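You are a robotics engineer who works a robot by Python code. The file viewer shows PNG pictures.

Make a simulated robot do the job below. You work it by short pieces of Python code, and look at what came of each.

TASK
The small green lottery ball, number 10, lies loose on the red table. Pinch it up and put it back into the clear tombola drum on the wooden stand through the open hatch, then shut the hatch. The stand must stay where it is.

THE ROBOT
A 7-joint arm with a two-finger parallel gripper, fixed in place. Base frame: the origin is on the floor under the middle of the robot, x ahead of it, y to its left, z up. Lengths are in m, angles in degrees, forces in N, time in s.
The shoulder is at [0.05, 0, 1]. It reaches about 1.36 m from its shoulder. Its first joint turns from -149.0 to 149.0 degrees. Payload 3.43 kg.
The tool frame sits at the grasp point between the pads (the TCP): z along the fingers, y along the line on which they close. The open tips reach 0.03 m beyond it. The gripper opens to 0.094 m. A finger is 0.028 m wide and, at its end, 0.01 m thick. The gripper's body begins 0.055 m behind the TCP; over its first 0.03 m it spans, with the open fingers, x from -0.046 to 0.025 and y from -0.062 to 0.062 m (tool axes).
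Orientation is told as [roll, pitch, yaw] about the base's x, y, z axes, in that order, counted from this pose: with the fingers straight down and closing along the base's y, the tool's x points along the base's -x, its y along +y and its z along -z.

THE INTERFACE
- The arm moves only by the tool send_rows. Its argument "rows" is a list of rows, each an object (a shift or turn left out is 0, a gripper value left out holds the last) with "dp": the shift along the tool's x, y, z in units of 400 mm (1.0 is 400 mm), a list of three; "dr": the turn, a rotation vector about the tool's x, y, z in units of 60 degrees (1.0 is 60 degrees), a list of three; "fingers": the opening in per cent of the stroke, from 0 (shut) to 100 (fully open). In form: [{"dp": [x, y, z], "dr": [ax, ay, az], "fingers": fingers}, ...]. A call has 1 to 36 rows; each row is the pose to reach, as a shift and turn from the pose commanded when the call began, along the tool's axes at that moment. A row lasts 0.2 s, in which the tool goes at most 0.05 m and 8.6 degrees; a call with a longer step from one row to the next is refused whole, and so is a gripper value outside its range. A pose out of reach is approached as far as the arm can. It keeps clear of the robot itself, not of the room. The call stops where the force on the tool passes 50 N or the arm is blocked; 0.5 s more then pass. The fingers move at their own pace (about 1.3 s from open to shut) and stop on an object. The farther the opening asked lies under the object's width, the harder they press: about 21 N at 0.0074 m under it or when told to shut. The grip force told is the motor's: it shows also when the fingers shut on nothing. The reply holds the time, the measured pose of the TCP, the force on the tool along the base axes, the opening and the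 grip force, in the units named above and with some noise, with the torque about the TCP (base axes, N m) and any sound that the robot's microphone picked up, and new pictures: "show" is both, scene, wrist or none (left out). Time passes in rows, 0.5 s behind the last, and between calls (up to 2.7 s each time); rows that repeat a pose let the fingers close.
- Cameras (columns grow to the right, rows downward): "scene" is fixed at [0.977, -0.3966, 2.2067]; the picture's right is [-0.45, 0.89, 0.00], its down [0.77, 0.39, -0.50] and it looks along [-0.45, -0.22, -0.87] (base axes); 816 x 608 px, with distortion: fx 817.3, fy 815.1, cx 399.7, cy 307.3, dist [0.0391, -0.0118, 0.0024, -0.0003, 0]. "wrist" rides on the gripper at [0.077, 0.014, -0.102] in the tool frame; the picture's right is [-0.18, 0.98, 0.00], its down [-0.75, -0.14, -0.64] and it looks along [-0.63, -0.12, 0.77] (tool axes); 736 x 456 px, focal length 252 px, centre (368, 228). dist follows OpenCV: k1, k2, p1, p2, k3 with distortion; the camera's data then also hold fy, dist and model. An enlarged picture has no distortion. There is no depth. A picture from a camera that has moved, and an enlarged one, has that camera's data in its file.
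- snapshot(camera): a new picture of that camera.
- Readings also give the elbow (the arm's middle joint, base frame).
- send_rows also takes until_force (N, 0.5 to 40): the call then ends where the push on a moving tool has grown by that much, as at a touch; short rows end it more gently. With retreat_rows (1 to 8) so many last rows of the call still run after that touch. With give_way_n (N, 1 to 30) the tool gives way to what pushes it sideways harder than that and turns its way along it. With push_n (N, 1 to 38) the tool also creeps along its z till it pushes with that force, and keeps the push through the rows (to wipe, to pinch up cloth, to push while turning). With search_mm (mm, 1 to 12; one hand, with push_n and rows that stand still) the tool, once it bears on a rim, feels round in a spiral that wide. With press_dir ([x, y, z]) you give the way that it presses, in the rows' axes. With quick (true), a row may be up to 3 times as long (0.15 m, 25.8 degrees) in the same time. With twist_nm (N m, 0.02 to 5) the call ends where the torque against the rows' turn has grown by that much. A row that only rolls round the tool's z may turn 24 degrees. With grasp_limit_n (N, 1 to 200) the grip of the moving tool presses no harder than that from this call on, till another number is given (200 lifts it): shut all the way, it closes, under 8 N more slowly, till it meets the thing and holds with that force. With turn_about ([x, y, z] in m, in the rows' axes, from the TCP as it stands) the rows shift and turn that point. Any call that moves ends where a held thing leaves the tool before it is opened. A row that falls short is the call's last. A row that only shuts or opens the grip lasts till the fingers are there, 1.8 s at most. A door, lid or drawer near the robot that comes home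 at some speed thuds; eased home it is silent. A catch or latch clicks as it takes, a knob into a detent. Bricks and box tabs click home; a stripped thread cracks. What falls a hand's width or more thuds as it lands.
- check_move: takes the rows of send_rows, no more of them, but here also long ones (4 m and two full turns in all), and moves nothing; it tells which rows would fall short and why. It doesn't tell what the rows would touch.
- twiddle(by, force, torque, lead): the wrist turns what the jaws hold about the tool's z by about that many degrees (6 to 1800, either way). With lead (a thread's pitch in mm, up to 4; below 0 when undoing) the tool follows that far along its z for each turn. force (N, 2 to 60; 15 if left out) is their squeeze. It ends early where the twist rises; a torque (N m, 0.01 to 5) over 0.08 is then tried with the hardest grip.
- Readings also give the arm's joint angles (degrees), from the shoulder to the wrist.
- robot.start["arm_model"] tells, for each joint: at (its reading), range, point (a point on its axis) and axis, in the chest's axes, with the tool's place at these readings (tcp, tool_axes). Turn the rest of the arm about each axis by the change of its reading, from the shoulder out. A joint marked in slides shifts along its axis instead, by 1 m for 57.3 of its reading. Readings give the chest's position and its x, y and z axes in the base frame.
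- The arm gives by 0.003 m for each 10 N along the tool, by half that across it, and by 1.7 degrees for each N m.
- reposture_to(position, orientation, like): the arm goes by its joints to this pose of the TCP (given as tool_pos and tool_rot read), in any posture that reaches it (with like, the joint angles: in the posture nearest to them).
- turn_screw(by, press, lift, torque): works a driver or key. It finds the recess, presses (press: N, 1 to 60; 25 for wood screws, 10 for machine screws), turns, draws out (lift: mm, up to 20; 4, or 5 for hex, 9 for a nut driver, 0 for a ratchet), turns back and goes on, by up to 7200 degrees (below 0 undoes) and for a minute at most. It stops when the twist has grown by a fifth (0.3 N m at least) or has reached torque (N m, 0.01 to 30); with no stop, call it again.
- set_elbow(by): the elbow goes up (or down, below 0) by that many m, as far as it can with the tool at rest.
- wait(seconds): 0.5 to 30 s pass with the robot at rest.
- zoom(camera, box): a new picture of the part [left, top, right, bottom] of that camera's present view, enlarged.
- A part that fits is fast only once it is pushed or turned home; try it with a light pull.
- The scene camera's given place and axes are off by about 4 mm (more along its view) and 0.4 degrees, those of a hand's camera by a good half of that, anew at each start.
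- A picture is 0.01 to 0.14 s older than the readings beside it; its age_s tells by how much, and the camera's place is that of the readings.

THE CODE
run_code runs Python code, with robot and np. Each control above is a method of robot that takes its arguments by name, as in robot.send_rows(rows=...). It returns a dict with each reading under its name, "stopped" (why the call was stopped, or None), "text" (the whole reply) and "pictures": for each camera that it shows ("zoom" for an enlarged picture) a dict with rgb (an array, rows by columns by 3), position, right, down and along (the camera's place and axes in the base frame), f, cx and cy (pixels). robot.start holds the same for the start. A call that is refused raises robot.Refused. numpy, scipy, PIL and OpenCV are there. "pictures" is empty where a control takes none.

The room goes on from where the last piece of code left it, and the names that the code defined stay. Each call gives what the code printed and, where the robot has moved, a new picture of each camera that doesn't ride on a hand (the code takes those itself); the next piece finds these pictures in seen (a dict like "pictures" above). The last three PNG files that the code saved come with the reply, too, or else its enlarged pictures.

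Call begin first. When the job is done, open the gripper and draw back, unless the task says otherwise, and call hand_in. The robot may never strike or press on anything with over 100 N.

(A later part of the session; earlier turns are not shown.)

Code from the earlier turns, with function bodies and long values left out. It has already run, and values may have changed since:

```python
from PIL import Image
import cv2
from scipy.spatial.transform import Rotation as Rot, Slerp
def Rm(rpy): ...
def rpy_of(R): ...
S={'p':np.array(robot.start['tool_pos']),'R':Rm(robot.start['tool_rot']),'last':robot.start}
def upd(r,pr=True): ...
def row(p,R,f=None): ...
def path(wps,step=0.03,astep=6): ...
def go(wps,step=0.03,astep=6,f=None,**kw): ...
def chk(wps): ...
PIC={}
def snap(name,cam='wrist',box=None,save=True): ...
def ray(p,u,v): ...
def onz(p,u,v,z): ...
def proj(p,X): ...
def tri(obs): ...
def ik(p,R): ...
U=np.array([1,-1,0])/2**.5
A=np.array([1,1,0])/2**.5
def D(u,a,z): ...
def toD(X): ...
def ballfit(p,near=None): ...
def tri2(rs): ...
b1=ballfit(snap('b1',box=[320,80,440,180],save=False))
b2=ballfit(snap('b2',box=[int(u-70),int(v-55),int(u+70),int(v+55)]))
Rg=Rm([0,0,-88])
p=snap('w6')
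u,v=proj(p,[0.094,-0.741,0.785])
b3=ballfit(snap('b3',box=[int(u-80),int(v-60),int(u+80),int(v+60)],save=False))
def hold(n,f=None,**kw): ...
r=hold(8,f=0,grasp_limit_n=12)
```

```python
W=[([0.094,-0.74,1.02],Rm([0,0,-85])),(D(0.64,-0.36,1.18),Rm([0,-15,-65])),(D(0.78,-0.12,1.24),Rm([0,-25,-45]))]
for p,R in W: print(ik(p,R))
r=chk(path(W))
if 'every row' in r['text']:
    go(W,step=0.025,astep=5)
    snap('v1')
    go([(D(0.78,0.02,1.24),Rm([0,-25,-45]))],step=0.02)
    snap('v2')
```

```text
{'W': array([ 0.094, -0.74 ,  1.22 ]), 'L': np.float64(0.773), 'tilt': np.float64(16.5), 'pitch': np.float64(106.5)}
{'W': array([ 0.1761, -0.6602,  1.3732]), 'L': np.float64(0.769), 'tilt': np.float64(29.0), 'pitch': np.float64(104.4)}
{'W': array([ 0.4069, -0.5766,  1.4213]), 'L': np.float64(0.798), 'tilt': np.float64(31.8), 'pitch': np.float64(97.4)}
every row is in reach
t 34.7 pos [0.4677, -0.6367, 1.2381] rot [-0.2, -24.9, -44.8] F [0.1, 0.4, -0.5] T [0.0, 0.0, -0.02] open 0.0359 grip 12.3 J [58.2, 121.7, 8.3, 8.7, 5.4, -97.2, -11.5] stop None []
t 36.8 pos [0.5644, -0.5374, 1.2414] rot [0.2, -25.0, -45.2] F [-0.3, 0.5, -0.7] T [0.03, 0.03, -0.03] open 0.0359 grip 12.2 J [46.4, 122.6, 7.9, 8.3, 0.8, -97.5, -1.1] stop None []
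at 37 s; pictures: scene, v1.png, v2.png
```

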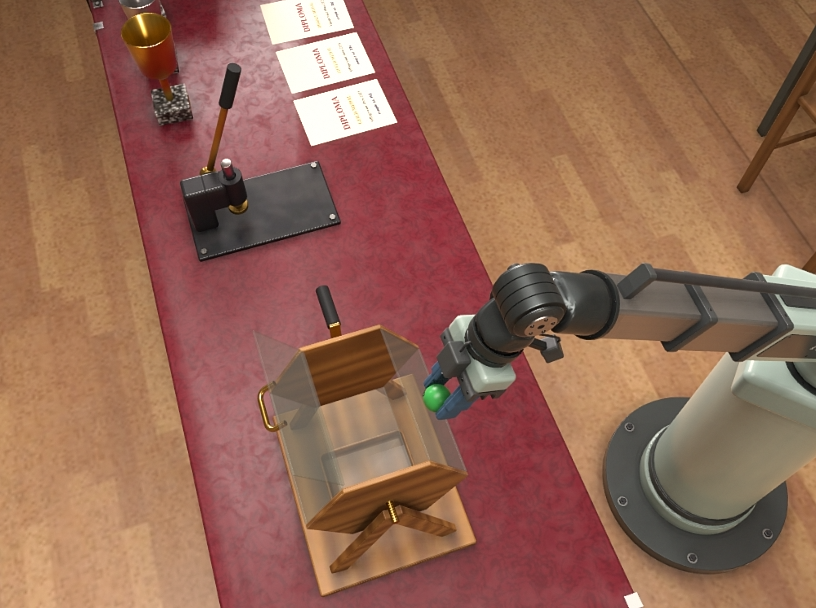

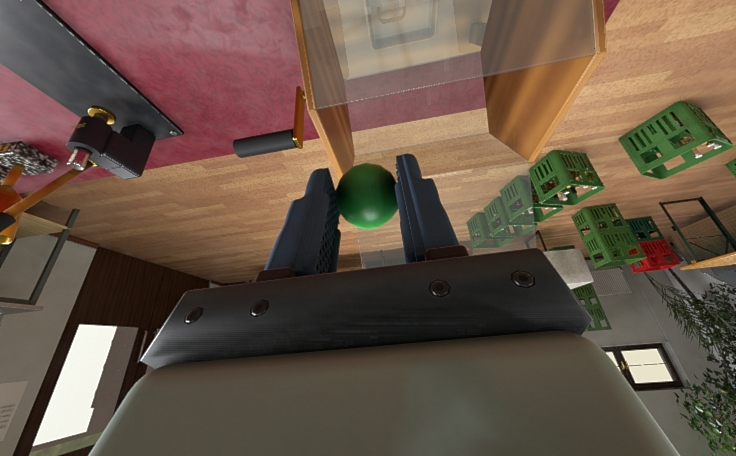

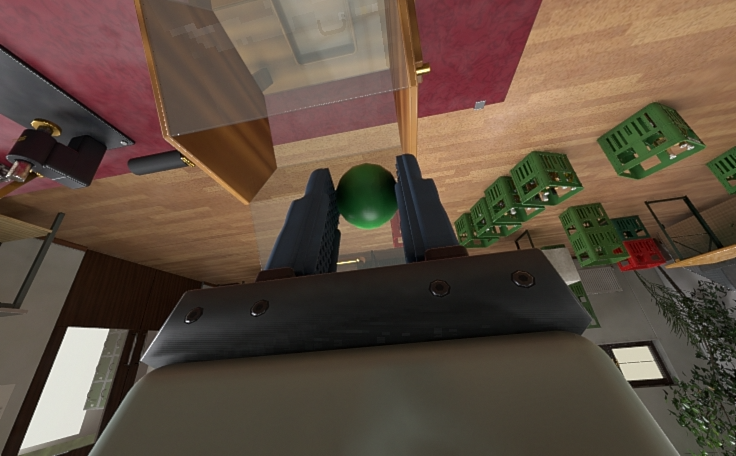

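```python
def T(n,obs):
    X,res=tri(obs); print(n,toD(X),res); return X
T('far robot-top outer',[('v1',308,109),('v2',164,137)])
T('far robot-top outer+scene',[('v1',308,109),('v2',164,137),('z1',589,30)])
T('near robot-top outer',[('v1',605,51),('v2',417,84)])
T('near robot-top outer+scene',[('v1',605,51),('v2',417,84),('z1',741,453)])
T('near hinge-top inner',[('v1',529,171),('z1',477,525)])
T('far hinge-top inner',[('v2',251,203),('z1',352,111)])
T('far hinge-top inner',[('v2',251,203),('w3z',265,419)])
T('far far-mid inner',[('v2',276,168),('w3z',285,352)])
T('near far-mid inner',[('v1',489,132),('z0',295,462)])
T('crank end',[('v1',235,148),('v2',130,166)])
T('crank end',[('v1',235,148),('v2',130,166),('z0',321,33)])
T('crank base',[('v1',298,143),('z0',344,98)])
T('axle tip',[('v2',430,68),('z0',452,452)])
def model(uc,ac,zc,Rr,Lh,th):
    segs=[]
    hexv=[(uc+Rr*np.cos(t),zc+Rr*np.sin(t)) for t in np.radians(np.arange(0,361,60))]
    for a in(ac-Lh,ac+Lh):
        for (u1,z1),(u2,z2) in zip(hexv,hexv[1:]): segs.append((D(u1,a,z1),D(u2,a,z2)))
    hu,hz=hexv[1]; hu-=0.002
    fu,fz=hu-0.122*np.cos(np.radians(th)),hz+0.122*np.sin(np.radians(th)); l=Lh-0.012
    q=[D(hu,ac-l,hz),D(fu,ac-l,fz),D(fu,ac+l,fz),D(hu,ac+l,hz)]
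    segs+=list(zip(q,q[1:]+q[:1])); return segs
def overlay(p,segs,name,sc=1):
    im=cv2.resize(p['rgb'],None,fx=sc,fy=sc).copy()
    for a,b in segs:
        pts=[proj(p,a+(b-a)*t)*sc for t in np.linspace(0,1,6) if (a+(b-a)*t-p['position'])@p['along']>0.02]
        if len(pts)>1: cv2.polylines(im,[np.int32(np.round(pts))],False,(0,255,255),1)
    Image.fromarray(im).save(name)
M=model(0.876,-0.054,1.0,0.127,0.115,118.5)
overlay(PIC['v1'],M,'o1.png');overlay(PIC['w3z'],M,'o2.png');overlay(PIC['z0'],M,'o3.png')
```

```text
far robot-top outer [ 0.8101 -0.1653  1.1112] [0.0, 0.0]
far robot-top outer+scene [ 0.8107 -0.1668  1.1108] [0.0013, 0.0007, 0.002]
near robot-top outer [0.8111 0.066  1.1109] [0.0009, 0.0009]
near robot-top outer+scene [0.8111 0.0653 1.1115] [0.0006, 0.0013, 0.0011]
near hinge-top inner [0.9384 0.0598 1.1226] [0.0028, 0.0028]
far hinge-top inner [ 0.9363 -0.1606  1.1101] [0.0021, 0.0021]
far hinge-top inner [ 0.9384 -0.1603  1.1096] [0.0014, 0.0014]
far far-mid inner [ 0.9911 -0.159   1.0069] [0.0001, 0.0001]
near far-mid inner [0.9997 0.0614 0.9998] [0.001, 0.001]
crank end [ 0.8648 -0.276   1.0782] [0.0007, 0.0007]
crank end [ 0.8727 -0.2849  1.0699] [0.0019, 0.0024, 0.0009]
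crank base [ 0.8734 -0.205   1.0819] [0.0022, 0.0022]
axle tip [0.8738 0.0979 1.0045] [0.0018, 0.0018]
at 37 s; pictures: o1.png, o2.png, o3.png
```

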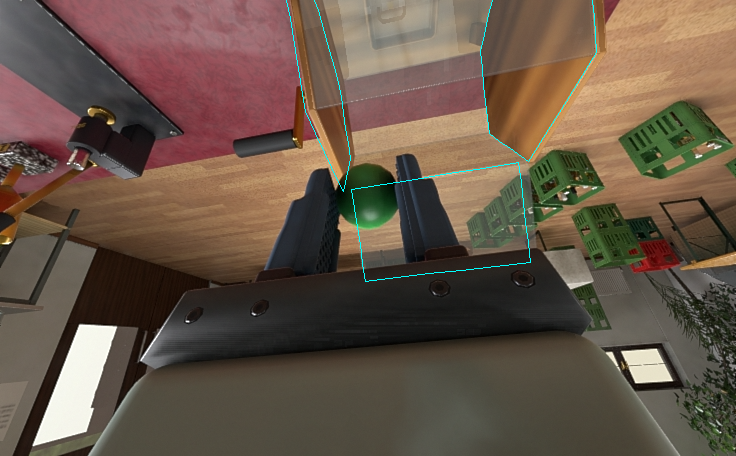

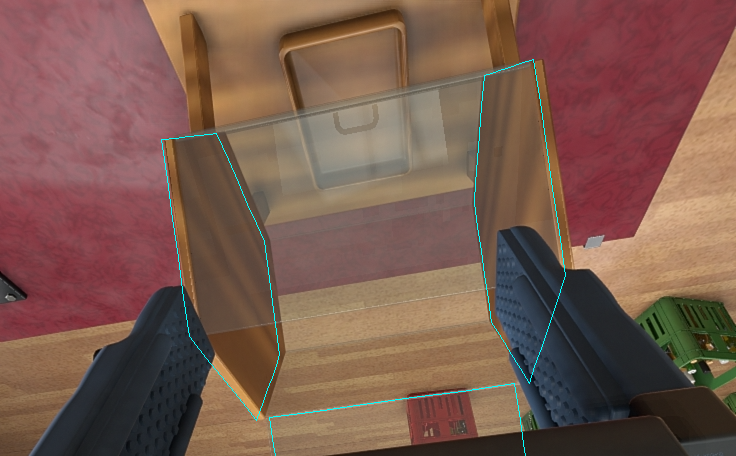

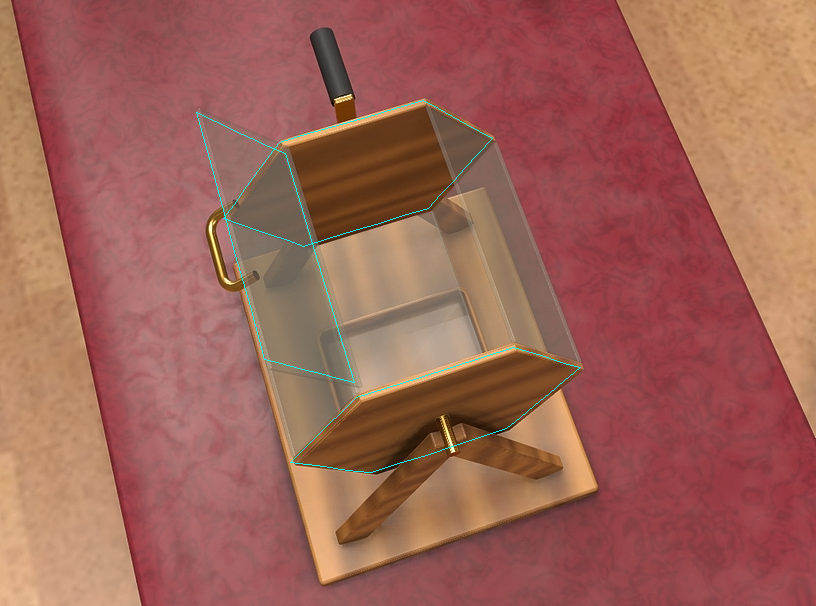

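```python
uc,ac,zc,Rr=0.875,-0.05,1.001,0.127
def boxpts(lo,hi,s=0.008):
    g=[np.linspace(l,h,max(2,int(np.ceil((h-l)/s))+1)) for l,h in zip(lo,hi)]
    P=np.stack(np.meshgrid(*g,indexing='ij'),-1).reshape(-1,3)
    m=((P==np.array(lo))|(P==np.array(hi))).any(1); return P[m]
camR=np.array([[-0.18,0.98,0],[-0.75,-0.14,-0.64],[-0.63,-0.12,0.77]]).T
def cyl(r,z0,z1):
    return np.array([[r*np.cos(t),r*np.sin(t),zz] for t in np.linspace(0,2*np.pi,24,endpoint=False) for zz in np.linspace(z0,z1,8)])
def handpts(op):
    return np.vstack([boxpts([-0.014,-op/2-0.011,-0.0],[0.014,op/2+0.011,0.03]),boxpts([-0.016,-op/2-0.018,-0.055],[0.016,op/2+0.018,0.0]),
      boxpts([-0.027,-0.062,-0.122],[0.027,0.062,-0.055]),boxpts([-0.047,-0.024,-0.115],[-0.025,0.024,-0.055]),cyl(0.042,-0.24,-0.12),
      boxpts([-0.016,-0.016,-0.028],[0.016,0.016,0.003])@camR.T+np.array([0.077,0.014,-0.102]),
      np.linspace([0.035,0.006,-0.128],[0.08,0.014,-0.105],8)])
HP=handpts(0.055)
def segd(P,a,b):
    a=np.array(a);b=np.array(b);t=np.clip((P-a)@(b-a)/((b-a)@(b-a)),0,1);return np.linalg.norm(P-a-t[:,None]*(b-a),axis=1)
hexv=[(uc+(Rr-0.002)*np.cos(t),zc+(Rr-0.002)*np.sin(t)) for t in np.radians(np.arange(0,361,60))]
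HU,HZ=0.937,1.112
def clear(p,R,th=118.5,pts=None):
    X=(HP if pts is None else pts)@R.T+p; Q=np.c_[X@U,X[:,2]]; a=X@A-ac
    d=np.min([segd(Q,hexv[i],hexv[i+1]) for i in(0,2,3,4,5)],axis=0)
    if th is not None: d=np.minimum(d,segd(Q,(HU,HZ),(HU-0.125*np.cos(np.radians(th)),HZ+0.125*np.sin(np.radians(th)))))
    d=np.hypot(d,np.maximum(abs(a)-0.116,0))-0.002
    ins=np.max([(Q-[uc,zc])@[np.cos(t),np.sin(t)] for t in np.radians(np.arange(30,390,60))],axis=0)-Rr*0.866
    d2=np.hypot(np.maximum(ins,0),np.maximum(abs(abs(a)-0.1125)-0.004,0))
    return min(d.min(),d2.min())
def RD(tilt,spin):  # tilt>0: fingers point away from the robot; spin about the tool's z
    return Rm([0,-tilt,-45])@Rot.from_euler('z',spin,degrees=True).as_matrix()
res=[]
for spin in(0,15,-15,165,-165,180):
  for tilt in(-8,-4,0,10,20,30,40):
    R=RD(tilt,spin); best=None
    for u0 in np.arange(0.84,0.92,0.004):
        p=D(u0,ac,1.11)-R[:,2]*0.05; last=None
        for s in np.arange(0,0.22,0.004):
            q=p+R[:,2]*s
            if clear(q,R)<0.008: break
            last=q
        if last is not None and(best is None or last[2]<best[2]): best=last
    if best is not None:
        b=toD(best+R[:,2]*0.019); rest=max(0.895+0.018,0.895+0.036+(abs(b[0]-uc)-0.061)*1.732)
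        print(spin,tilt,toD(best),'drop',round(b[2]-rest,3),ik(best,R)['pitch'])
```

```text
0 -8 [ 0.8436 -0.05    0.9931] drop 0.061 110.8
0 -4 [ 0.852  -0.05    0.9963] drop 0.064 107.2
0 0 [ 0.852 -0.05   1.   ] drop 0.068 103.7
0 10 [ 0.8697 -0.05    1.0095] drop 0.078 94.5
0 20 [ 0.8841 -0.05    1.0217] drop 0.091 85.1
0 30 [ 0.897 -0.05   1.039] drop 0.11 75.7
0 40 [ 0.9039 -0.05    1.0625] drop 0.135 66.4
15 -8 [ 0.8544 -0.05    1.013 ] drop 0.081 111.9
15 -4 [ 0.8614 -0.05    1.0162] drop 0.084 108.3
15 0 [ 0.868 -0.05   1.02 ] drop 0.088 104.7
15 10 [ 0.8822 -0.05    1.0292] drop 0.098 95.5
15 20 [ 0.8933 -0.05    1.0405] drop 0.11 86.2
15 30 [ 0.903  -0.05    1.0632] drop 0.134 77.2
15 40 [ 0.907  -0.05    1.0778] drop 0.15 67.4
-15 -8 [ 0.8527 -0.05    1.0011] drop 0.069 111.2
-15 -4 [ 0.8606 -0.05    1.0043] drop 0.072 107.6
-15 0 [ 0.868 -0.05   1.008] drop 0.076 104.0
-15 10 [ 0.8843 -0.05    1.0174] drop 0.086 94.7
-15 20 [ 0.8974 -0.05    1.0292] drop 0.098 85.3
-15 30 [ 0.907  -0.05    1.0563] drop 0.127 76.6
-15 40 [ 0.9096 -0.05    1.0748] drop 0.147 67.1
165 -8 [ 0.8517 -0.05    1.108 ] drop 0.176 117.8
165 -4 [ 0.8502 -0.05    1.0841] drop 0.152 112.8
165 0 [ 0.852 -0.05   1.068] drop 0.136 108.1
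165 10 [ 0.8833 -0.05    1.0686] drop 0.137 98.0
165 20 [ 0.9012 -0.05    1.0517] drop 0.121 86.7
165 30 [ 0.919  -0.05    1.0494] drop 0.115 75.9
165 40 [ 0.8704 -0.05    1.1023] drop 0.175 70.0
-165 -8 [ 0.8501 -0.05    1.0961] drop 0.164 117.1
-165 -4 [ 0.8496 -0.05    1.0761] drop 0.144 112.3
-165 0 [ 0.852 -0.05   1.068] drop 0.136 108.1
-165 10 [ 0.884  -0.05    1.0647] drop 0.133 97.8
-165 20 [ 0.9012 -0.05    1.0517] drop 0.121 86.7
-165 30 [ 0.919  -0.05    1.0494] drop 0.115 75.9
-165 40 [ 0.8704 -0.05    1.1023] drop 0.175 70.0
180 -8 [ 0.8358 -0.05    1.0803] drop 0.148 116.4
180 -4 [ 0.8368 -0.05    1.0641] drop 0.132 111.8
180 0 [ 0.848 -0.05   1.064] drop 0.132 107.9
180 10 [ 0.88   -0.05    1.0647] drop 0.133 97.9
180 20 [ 0.8986 -0.05    1.048 ] drop 0.117 86.6
180 30 [ 0.919  -0.05    1.0425] drop 0.108 75.5
180 40 [ 0.9356 -0.05    1.0533] drop 0.087 65.1
at 37 s; pictures: none, as the robot has not moved
```

```python
W=[(D(0.84,ac,1.22),RD(14,0)),(D(0.856,ac,1.17),RD(4,0)),(D(0.856,ac,1.14),RD(0,0))]
print([ (round(clear(p,R),3),ik(p,R)['pitch']) for p,R in path(W)])
r=chk(path(W))
if 'every row' in r['text']:
    go(W,step=0.015,astep=3)
    go([(D(0.856,ac,1.06),RD(0,0))],step=0.006,until_force=3)
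    print(toD(S['p']))
    M=model(uc,ac,zc,Rr,0.116,118.5)
    overlay(snap('v3',save=False),M,'o1.png'); snap('z6','scene',box=[240,300,500,540])
```

```text
[(np.float64(0.094), np.float64(99.4)), (np.float64(0.087), np.float64(101.1)), (np.float64(0.082), np.float64(102.9)), (np.float64(0.079), np.float64(104.6)), (np.float64(0.058), np.float64(107.6)), (np.float64(0.041), np.float64(110.5)), (np.float64(0.032), np.float64(111.5)), (np.float64(0.028), np.float64(112.4))]
would fall short: row 8 (row 8: the arm would meet the robot's body; short by 0.007 m and 1.0 degrees; no clear posture reaches the last pose from here; it does with the tool turned by [0.0, -15.0, 0.0] degrees about the base axes)
at 37 s; pictures: scene
```

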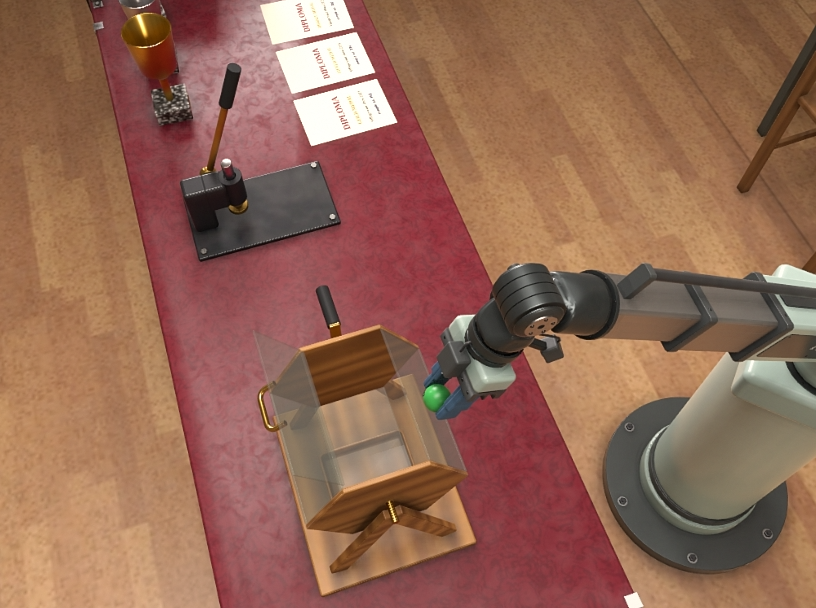

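```python
W=[(D(0.845,ac,1.22),RD(16,0)),(D(0.862,ac,1.17),RD(9,0)),(D(0.864,ac,1.14),RD(6,0))]
W2=[(D(0.860,ac,1.06),RD(1,0))]
print([ (round(float(clear(p,R)),3),float(ik(p,R)['pitch'])) for p,R in path(W+W2)])
r=chk(path(W+W2))
if 'every row' in r['text']:
    go(W,step=0.015,astep=3)
    go(W2,step=0.006,until_force=3)
    print(toD(S['p']))
    M=model(uc,ac,zc,Rr,0.116,118.5)
    overlay(snap('v3',save=False),M,'o1.png'); snap('z6','scene',box=[240,300,500,540])
```

```text
[(0.093, 98.9), (0.086, 100.1), (0.082, 101.3), (0.081, 102.6), (0.061, 104.2), (0.048, 105.7), (0.041, 106.2), (0.039, 106.7), (0.032, 106.6), (0.03, 106.6), (0.018, 106.5)]
every row is in reach
t 40.0 pos [0.5758, -0.6456, 1.1404] rot [0.0, -6.0, -44.8] F [-0.9, 0.0, -0.7] T [0.01, 0.02, 0.02] open 0.0359 grip 12.1 J [51.0, 112.7, 10.7, 11.1, 0.6, -106.7, -6.0] stop None []
t 43.7 pos [0.5734, -0.6441, 1.0592] rot [-0.2, -1.3, -45.1] F [0.1, -0.3, 0.5] T [-0.02, 0.01, 0.01] open 0.0359 grip 11.8 J [50.9, 107.5, 10.3, 10.6, 0.0, -106.1, -5.9] stop None []
[ 0.8609 -0.05    1.0592]
at 44 s; pictures: scene, o1.png, z6.png
```

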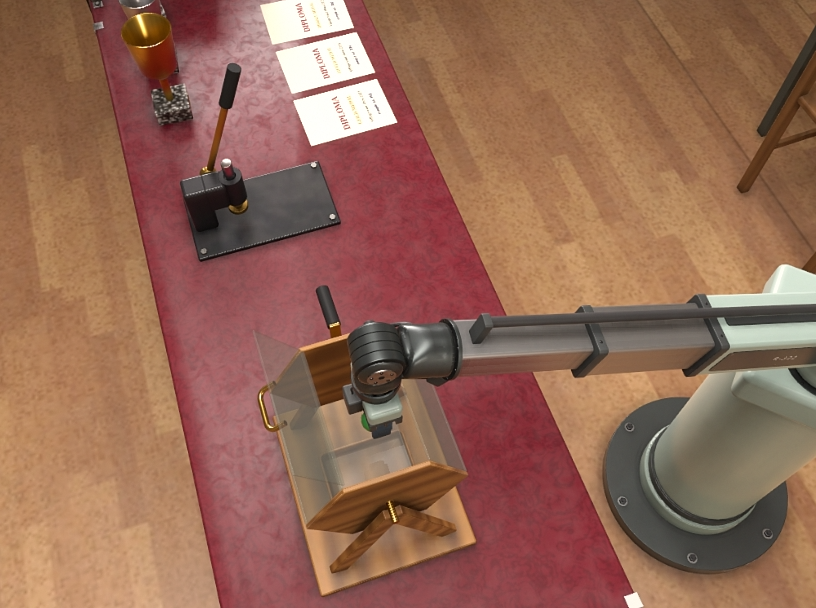

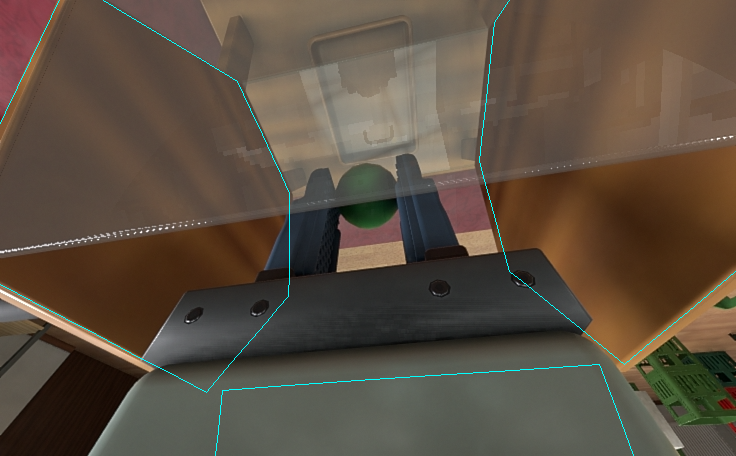

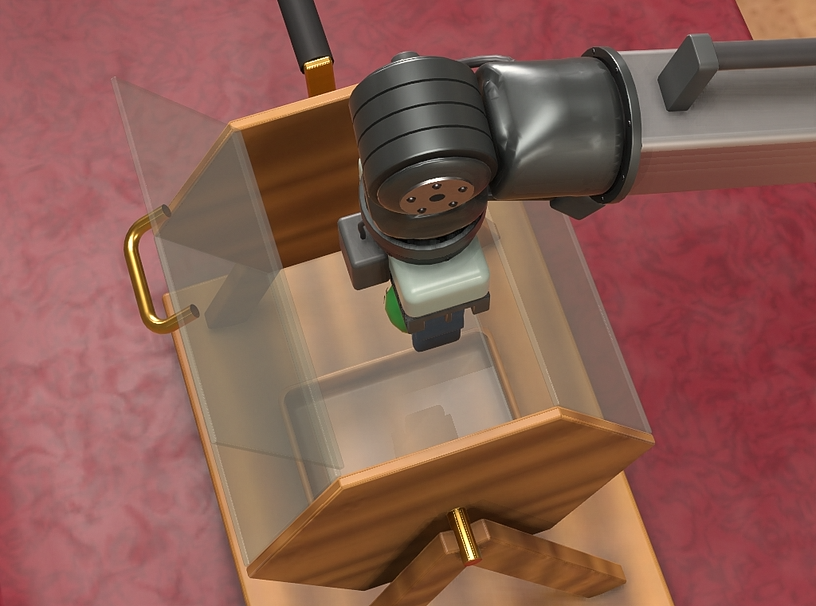

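```python
for u,v in[(2,258),(368,203),(734,145)]: print(toD(onz(PIC['v3'],u,v,1.111)))
tgt=(D(0.856,ac,1.008),RD(0,0))
print([round(float(clear(p,R)),3) for p,R in path([tgt],0.01)])
r=chk(path([tgt]))
if 'every row' in r['text']:
    go([(D(0.857,ac,1.04),RD(0,0)),tgt],step=0.004,until_force=2.5)
    print(toD(S['p']))
    snap('v4'); snap('z6','scene',box=[240,300,500,540])
```

```text
[ 0.8167 -0.1509  1.111 ]
[ 0.8173 -0.0418  1.111 ]
[0.817  0.0345 1.111 ]
[0.018, 0.017, 0.016, 0.015, 0.015, 0.015]
every row is in reach
t 46.9 pos [0.5685, -0.641, 1.008] rot [0.3, 0.1, -45.0] F [-0.5, -0.8, 0.0] T [-0.02, 0.0, -0.02] open 0.0359 grip 12.2 J [51.0, 104.2, 9.9, 10.2, 0.3, -104.3, -5.9] stop None []
[ 0.8552 -0.0513  1.008 ]
at 47 s; pictures: scene, v4.png, z6.png
```

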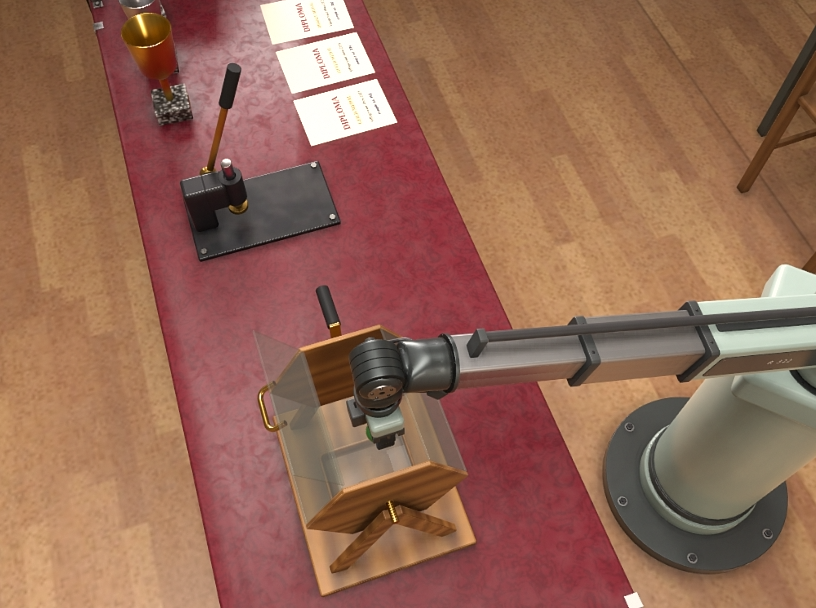

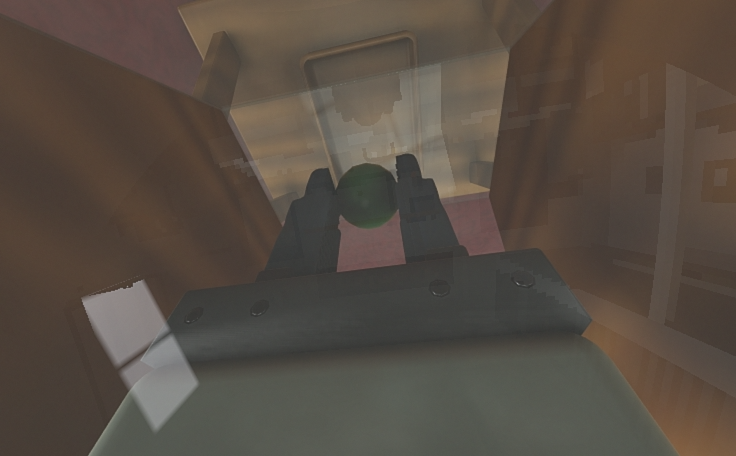

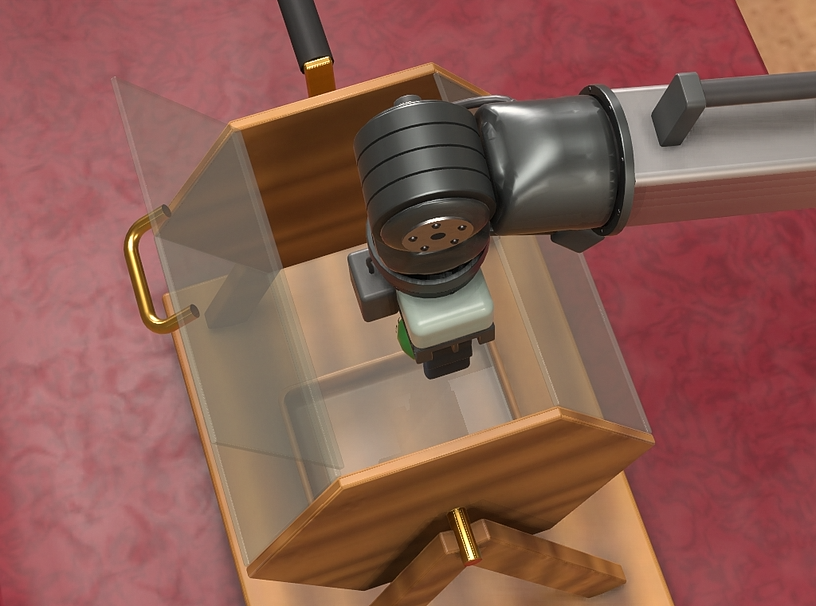

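```python
r=hold(5,f=56); print(r['text'])
r=upd(robot.wait(seconds=2)); print(r['text'])
snap('v5'); snap('z6','scene',box=[240,300,500,540])
```

```text
t 48.5 pos [0.5685, -0.6411, 1.008] rot [0.3, 0.1, -45.0] F [-0.4, 1.1, 0.1] T [0.01, 0.0, 0.02] open 0.0528 grip 0.1 J [51.0, 104.2, 9.9, 10.2, 0.3, -104.3, -5.9] stop None []
time: 48.5
tool_pos: [0.5685, -0.6411, 1.008]
tool_rot: [0.3, 0.1, -45.0]
wrist_force: [-0.4, 1.1, 0.1]
mean force: [-0.03, 0.11, -0.16]
torque: [0.01, 0.0, 0.02]
opening: 0.0528
grasp_force: 0.1
joint angles: [51.0, 104.2, 9.9, 10.2, 0.3, -104.3, -5.9]
elbow: [0.5076, -0.5661, 1.1838]
joints allow a turn about the tool's z of: [170.0, -160.0]
chest position: [-0.0003, -0.0003, 0.9994]
chest axes: [[1.0, 0.0, 0.0], [0.0, 1.0, 0.0], [0.0, 0.0, 1.0]]
t 50.5 pos [0.5684, -0.641, 1.008] rot [0.3, 0.1, -45.0] F [0.1, 1.0, 0.5] T [-0.02, 0.01, 0.03] open 0.0528 grip 0.1 J [51.0, 104.2, 9.9, 10.2, 0.3, -104.3, -5.9] stop None []
time: 50.5
tool_pos: [0.5684, -0.641, 1.008]
tool_rot: [0.3, 0.1, -45.0]
wrist_force: [0.1, 1.0, 0.5]
mean force: [0.08, 0.0, 0.04]
torque: [-0.02, 0.01, 0.03]
opening: 0.0528
grasp_force: 0.1
joint angles: [51.0, 104.2, 9.9, 10.2, 0.3, -104.3, -5.9]
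elbow: [0.5076, -0.5661, 1.1838]
chest position: [-0.0003, -0.0003, 0.9994]
chest axes: [[1.0, 0.0, 0.0], [0.0, 1.0, 0.0], [0.0, 0.0, 1.0]]
at 51 s; pictures: scene, v5.png, z6.png
```

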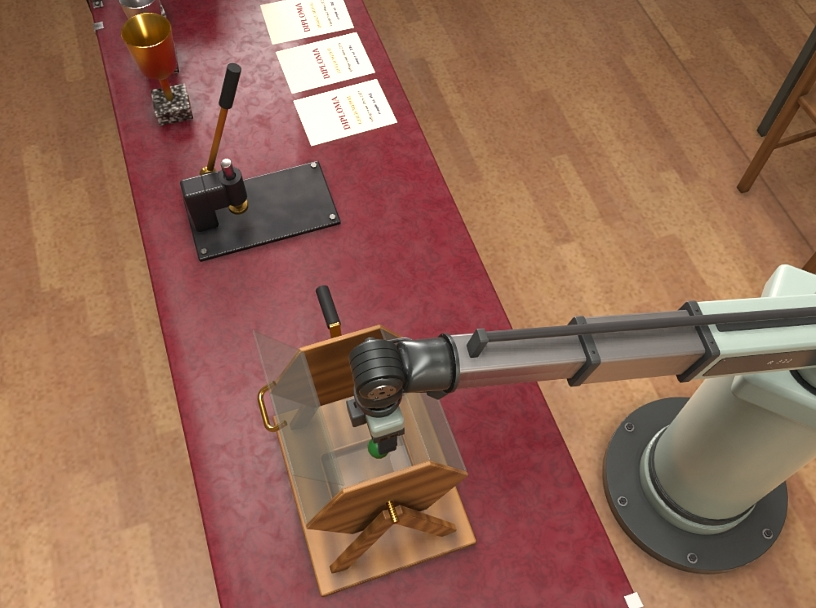

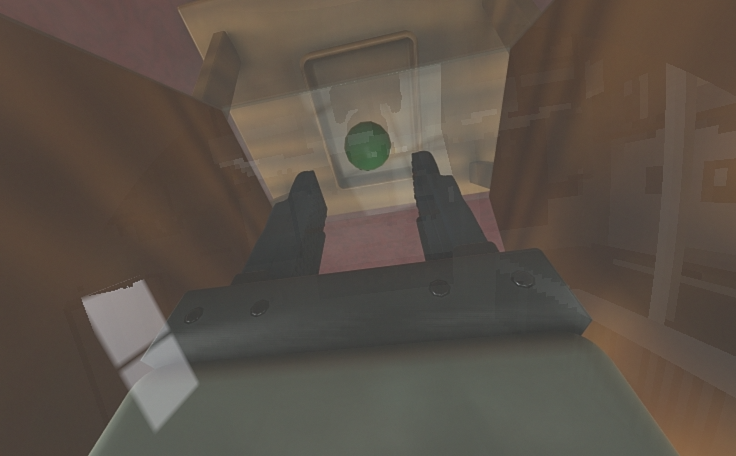

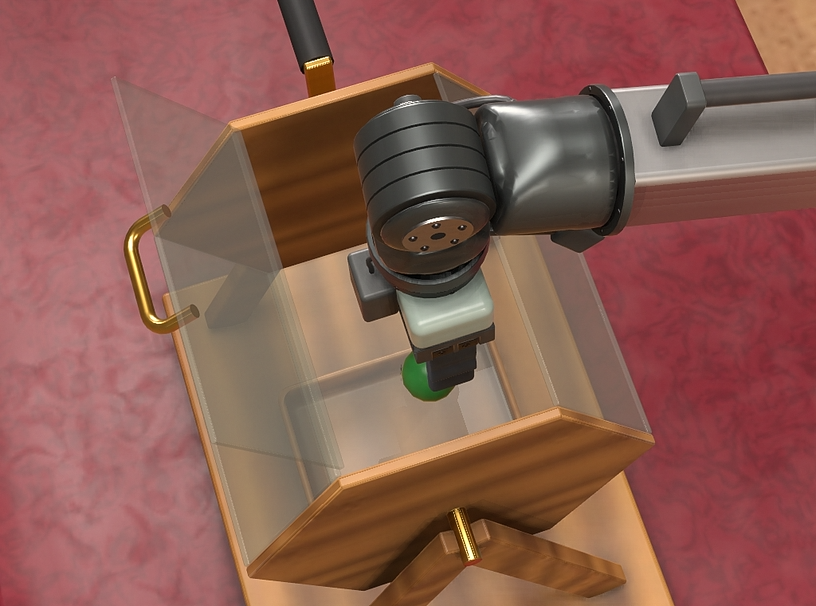

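```python
go([(D(0.857,ac,1.04),RD(0,0)),(D(0.860,ac,1.06),RD(1,0)),(D(0.864,ac,1.14),RD(6,0))],step=0.008)
W=[(D(0.862,ac,1.17),RD(9,0)),(D(0.86,ac,1.23),RD(20,0)),(D(0.90,ac,1.30),RD(35,0))]
print([ (round(float(clear(p,R)),3),float(ik(p,R)['pitch'])) for p,R in path(W)])
r=chk(path(W))
if 'every row' in r['text']:
    go(W,step=0.02,astep=4)
    hold(4,f=100)
    snap('h1'); snap('h1z',box=[220,60,520,280])
```

```text
t 55.0 pos [0.5777, -0.6465, 1.1416] rot [-0.3, -5.8, -45.1] F [-0.5, 0.5, 0.4] T [0.0, -0.01, -0.02] open 0.0528 grip 0.0 J [50.9, 112.7, 10.8, 11.1, 0.3, -107.0, -5.7] stop None []
[(0.048, 105.7), (0.062, 103.5), (0.079, 101.2), (0.09, 98.9), (0.089, 95.0), (0.088, 90.9), (0.09, 86.8)]
every row is in reach
t 57.8 pos [0.5994, -0.6705, 1.2985] rot [0.4, -35.0, -45.2] F [-0.1, -0.7, 0.3] T [0.01, -0.01, 0.01] open 0.0528 grip 0.0 J [51.6, 121.5, 10.8, 11.1, 4.0, -86.6, -5.4] stop None []
t 59.3 pos [0.5995, -0.6705, 1.2984] rot [0.4, -35.1, -45.3] F [-0.3, 0.1, 0.8] T [0.01, 0.01, -0.03] open 0.0938 grip 0.2 J [51.6, 121.5, 10.8, 11.1, 4.0, -86.6, -5.4] stop None []
at 59 s; pictures: scene, h1.png, h1z.png
```

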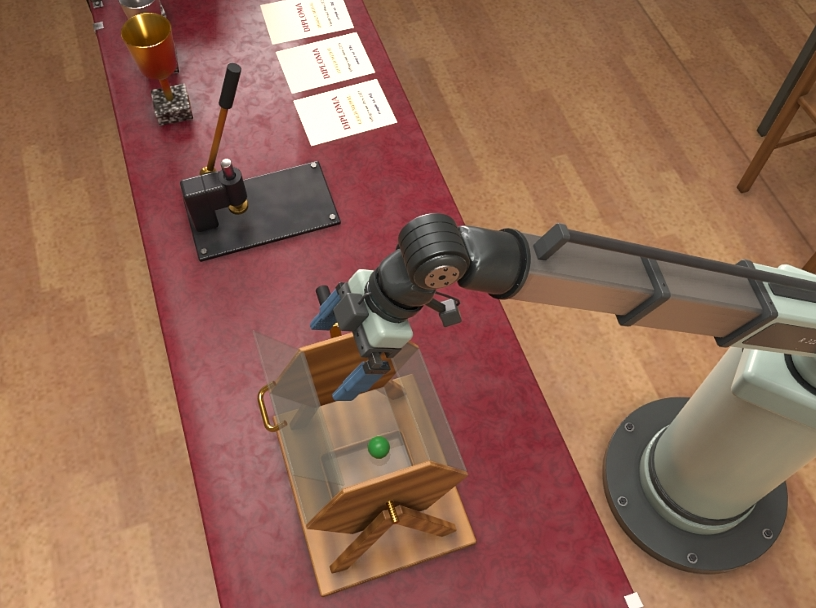

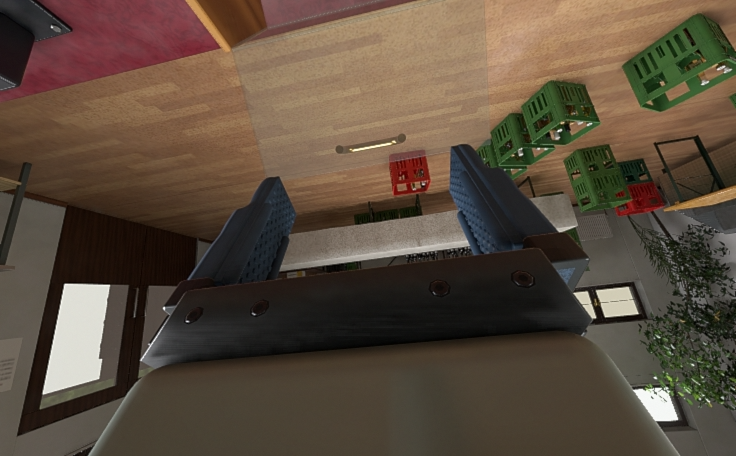

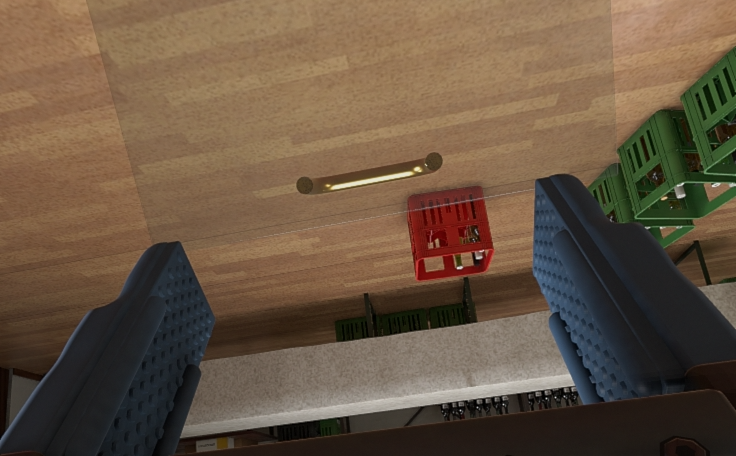

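```python
f1=T('foot far',[('h1z',305,185),('z1',269,206)])
f2=T('foot near',[('h1z',433,161),('z1',303,327)])
bm=T('bar mid',[('h1z',372,178),('z1',237,290)])
c1=T('corner far',[('h1',266,178),('z1',207,47)])
c2=T('corner near',[('h1',489,153),('z1',329,485)])
h1=T('hinge far',[('h1',233,50),('z1',352,111)])
go([(D(0.97,ac+0.06,1.34),RD(25,0))],step=0.02,astep=4)
snap('h2'); snap('h2z',box=[200,0,500,200])
```

```text
foot far [ 0.9858 -0.0806  1.2001] [0.0009, 0.0009]
foot near [ 0.9858 -0.021   1.1998] [0.0002, 0.0002]
bar mid [ 1.0092 -0.0513  1.1879] [0.0011, 0.0011]
corner far [ 0.9935 -0.1605  1.2119] [0.0014, 0.0014]
corner near [0.9942 0.0568 1.2243] [0.003, 0.003]
hinge far [ 0.9359 -0.1586  1.1146] [0.0017, 0.0017]
t 60.9 pos [0.6928, -0.6795, 1.3411] rot [-0.6, -25.0, -44.5] F [0.8, 0.4, 0.1] T [0.01, -0.01, 0.0] open 0.0938 grip 0.0 J [46.7, 121.5, 14.1, 14.4, 0.3, -96.5, -1.9] stop None []
at 61 s; pictures: scene, h2.png, h2z.png
```

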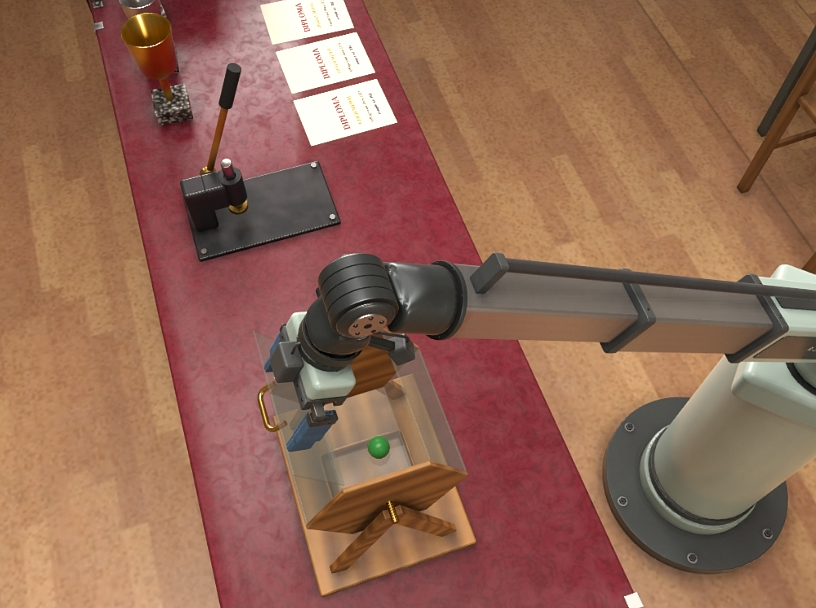

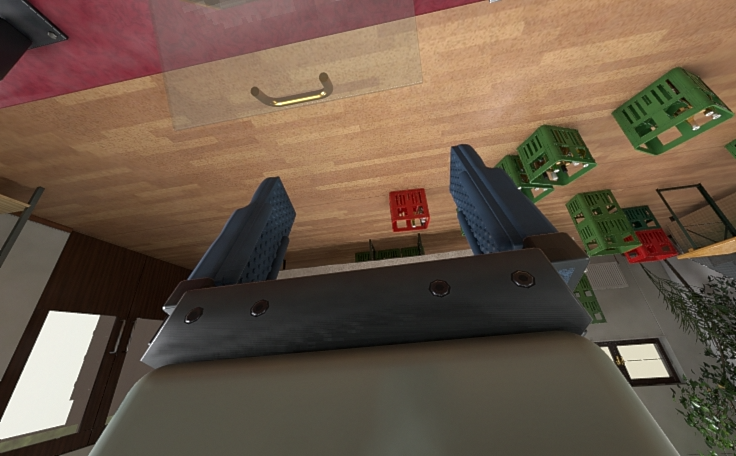

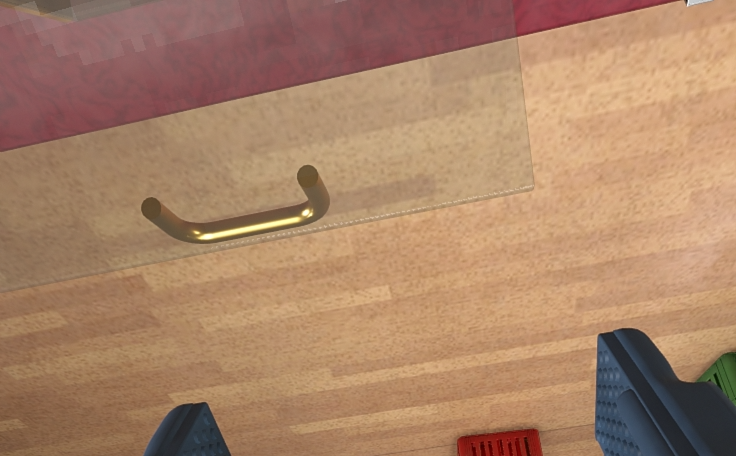

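```python
f1=T('foot far',[('h1z',305,185),('h2z',151,207)])
f1=T('foot far',[('h1z',305,185),('z1',269,206),('h2z',151,207)])
f2=T('foot near',[('h1z',433,161),('z1',303,327),('h2z',307,175)])
bm=T('bar mid',[('h1z',372,178),('z1',237,290),('h2z',254,224)])
c2=T('corner near',[('h1z',619,174),('z1',329,485),('h2z',534,187)])
c1=T('corner far',[('h1',266,178),('z1',207,47),('h2',174,129)])
print(toD(S['p']))
```

```text
foot far [ 0.9867 -0.0802  1.1993] [0.0003, 0.0003]
foot far [ 0.986  -0.0804  1.2001] [0.0008, 0.0011, 0.0004]
foot near [ 0.9861 -0.0207  1.1999] [0.0004, 0.0005, 0.0007]
bar mid [ 1.0093 -0.051   1.1879] [0.001, 0.0013, 0.0006]
corner near [0.9935 0.0574 1.2186] [0.0007, 0.0007, 0.0011]
corner far [ 0.9942 -0.1605  1.2132] [0.0024, 0.0012, 0.0022]
[0.9704 0.0094 1.3411]
at 61 s; pictures: none, as the robot has not moved
```

```python
H=np.array([0.937,1.112]); ah=-0.0507
def en(th):
    t=np.radians(th); return np.array([-np.cos(t),np.sin(t)]),np.array([np.sin(t),np.cos(t)])
def ax(tau):
    t=np.radians(tau); return np.array([-np.cos(t),-np.sin(t)]),np.array([np.sin(t),-np.cos(t)])
def pushpose(th,tau,gap=0,up=0):
    e,n=en(th); xt,zt=ax(tau); E=H+0.12*e+0.002*n; P=H+0.1015*e+0.012*n
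    q=zt*(P@zt-0.018-up)+xt*(E@xt-0.014-gap); return D(q[0],ah,q[1]),RD(tau,0)
W=[pushpose(119,16,0.012,0.085),pushpose(119,9,0.008,0.045)]
W2=[pushpose(119,6,0.007,0.0)]
W3=[pushpose(t,7) for t in(119,110,100,96)]
for p,R in W+W2+W3: print(toD(p),ik(p,R))
r=chk(path(W+W2+W3))
if 'every row' in r['text']:
    go(W,step=0.015,astep=3)
    print(toD(S['p']))
    snap('h3'); snap('z7','scene',box=[220,320,400,480])
```

```text
[ 0.9991 -0.0507  1.3028] {'W': array([ 0.6316, -0.7033,  1.495 ]), 'L': np.float64(1.038), 'tilt': np.float64(28.5), 'pitch': np.float64(102.5)}
[ 1.012  -0.0507  1.2612] {'W': array([ 0.6576, -0.7294,  1.4587]), 'L': np.float64(1.054), 'tilt': np.float64(25.8), 'pitch': np.float64(106.8)}
[ 1.0181 -0.0507  1.2153] {'W': array([ 0.6693, -0.741 ,  1.4142]), 'L': np.float64(1.051), 'tilt': np.float64(23.2), 'pitch': np.float64(107.2)}
[ 1.0112 -0.0507  1.2149] {'W': array([ 0.6619, -0.7336,  1.4134]), 'L': np.float64(1.041), 'tilt': np.float64(23.4), 'pitch': np.float64(106.4)}
[ 0.9942 -0.0507  1.2228] {'W': array([ 0.6499, -0.7216,  1.4213]), 'L': np.float64(1.029), 'tilt': np.float64(24.2), 'pitch': np.float64(107.2)}
[ 0.974  -0.0507  1.2289] {'W': array([ 0.6357, -0.7074,  1.4274]), 'L': np.float64(1.013), 'tilt': np.float64(25.0), 'pitch': np.float64(108.0)}
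[ 0.9657 -0.0507  1.2306] {'W': array([ 0.6298, -0.7015,  1.4291]), 'L': np.float64(1.006), 'tilt': np.float64(25.2), 'pitch': np.float64(108.3)}
every row is in reach
t 63.1 pos [0.6813, -0.7505, 1.2594] rot [0.2, -9.1, -45.1] F [0.3, 0.4, 0.1] T [-0.01, -0.02, 0.01] open 0.0938 grip 0.0 J [50.1, 115.7, 15.7, 16.0, 1.0, -106.7, -4.6] stop None []
[ 1.0124 -0.0489  1.2594]
at 63 s; pictures: scene, h3.png, z7.png
```

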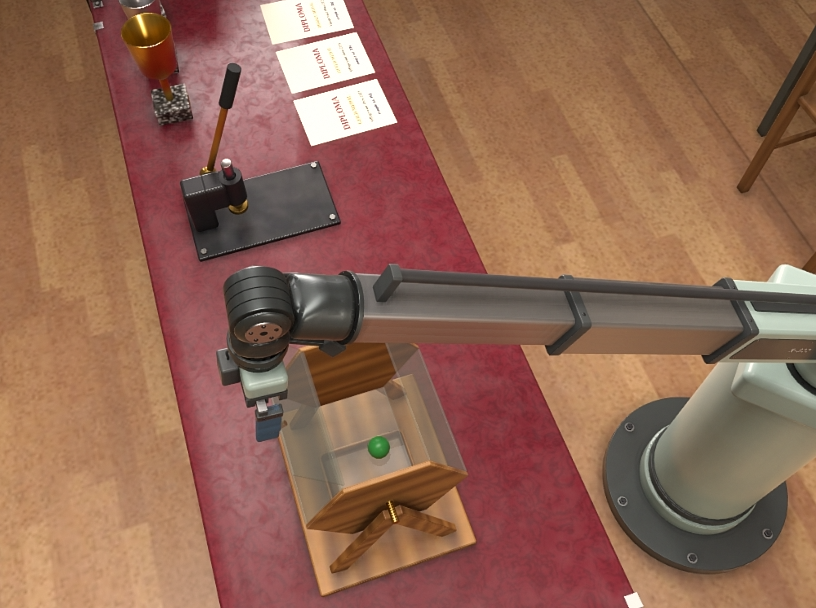

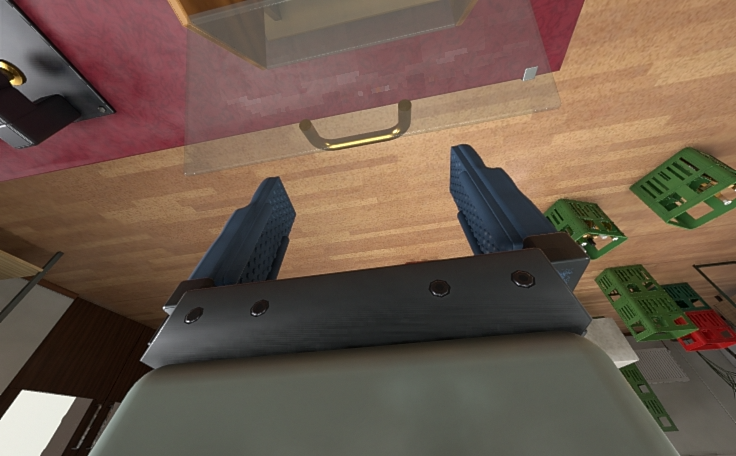

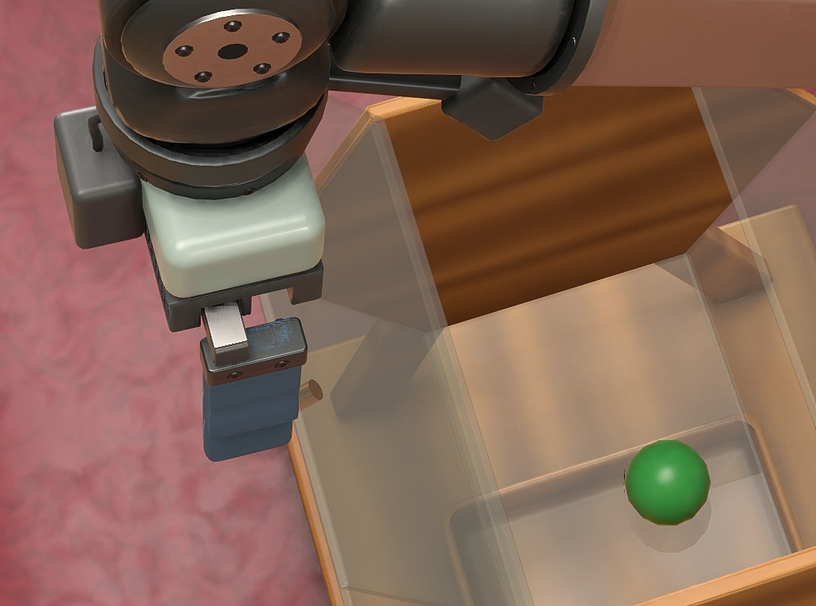

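```python
T('foot far',[('h1z',305,185),('h2z',151,207),('h3',305,125)])
T('foot near',[('h1z',433,161),('h2z',307,175),('h3',404,106)])
T('corner near',[('h1z',619,174),('h2z',534,187),('h3',559,106)])
T('corner far',[('h1',266,178),('h2',174,129),('h3',184,174)])
T('hinge far',[('h1',233,50),('h3',187,25),('z1',352,111)])
go(W2,step=0.004,until_force=2.5)
print(toD(S['p']))
snap('h4'); snap('z7','scene',box=[220,320,400,480])
```

```text
foot far [ 0.9871 -0.0802  1.199 ] [0.0002, 0.0004, 0.0002]
foot near [ 0.9877 -0.0202  1.1986] [0.0005, 0.0003, 0.0007]
corner near [0.9955 0.0582 1.2172] [0.0004, 0.0004, 0.0005]
corner far [ 0.9974 -0.1632  1.2109] [0.0025, 0.0014, 0.0012]
hinge far [ 0.9367 -0.1598  1.1143] [0.0026, 0.0021, 0.0011]
t 66.3 pos [0.6839, -0.7554, 1.2173] rot [0.1, -5.9, -45.1] F [1.2, -0.3, 0.6] T [-0.02, 0.04, 0.03] open 0.0937 grip 0.1 J [50.2, 113.3, 15.7, 15.9, 0.7, -107.4, -4.9] stop stopped in row 12: the force on the tool changed by as much as was asked; the commanded pose now lies on the row's line, as far along as the tool got []
time: 66.3
tool_pos: [0.6839, -0.7554, 1.2173]
tool_rot: [0.1, -5.9, -45.1]
wrist_force: [1.2, -0.3, 0.6]
torque: [-0.02, 0.04, 0.03]
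opening: 0.0937
grasp_force: 0.1
joint angles: [50.2, 113.3, 15.7, 15.9, 0.7, -107.4, -4.9]
elbow: [0.6107, -0.6717, 1.3789]
joints allow a turn about the tool's z of: [170.0, -160.0]
chest position: [-0.0003, -0.0003, 0.9994]
chest axes: [[1.0, 0.0, 0.0], [0.0, 1.0, 0.0], [0.0, 0.0, 1.0]]
stopped in row 12: the force on the tool changed by as much as was asked; the commanded pose now lies on the row's line, as far along as the tool got
[ 1.0177 -0.0506  1.2173]
at 66 s; pictures: scene, h4.png, z7.png
```

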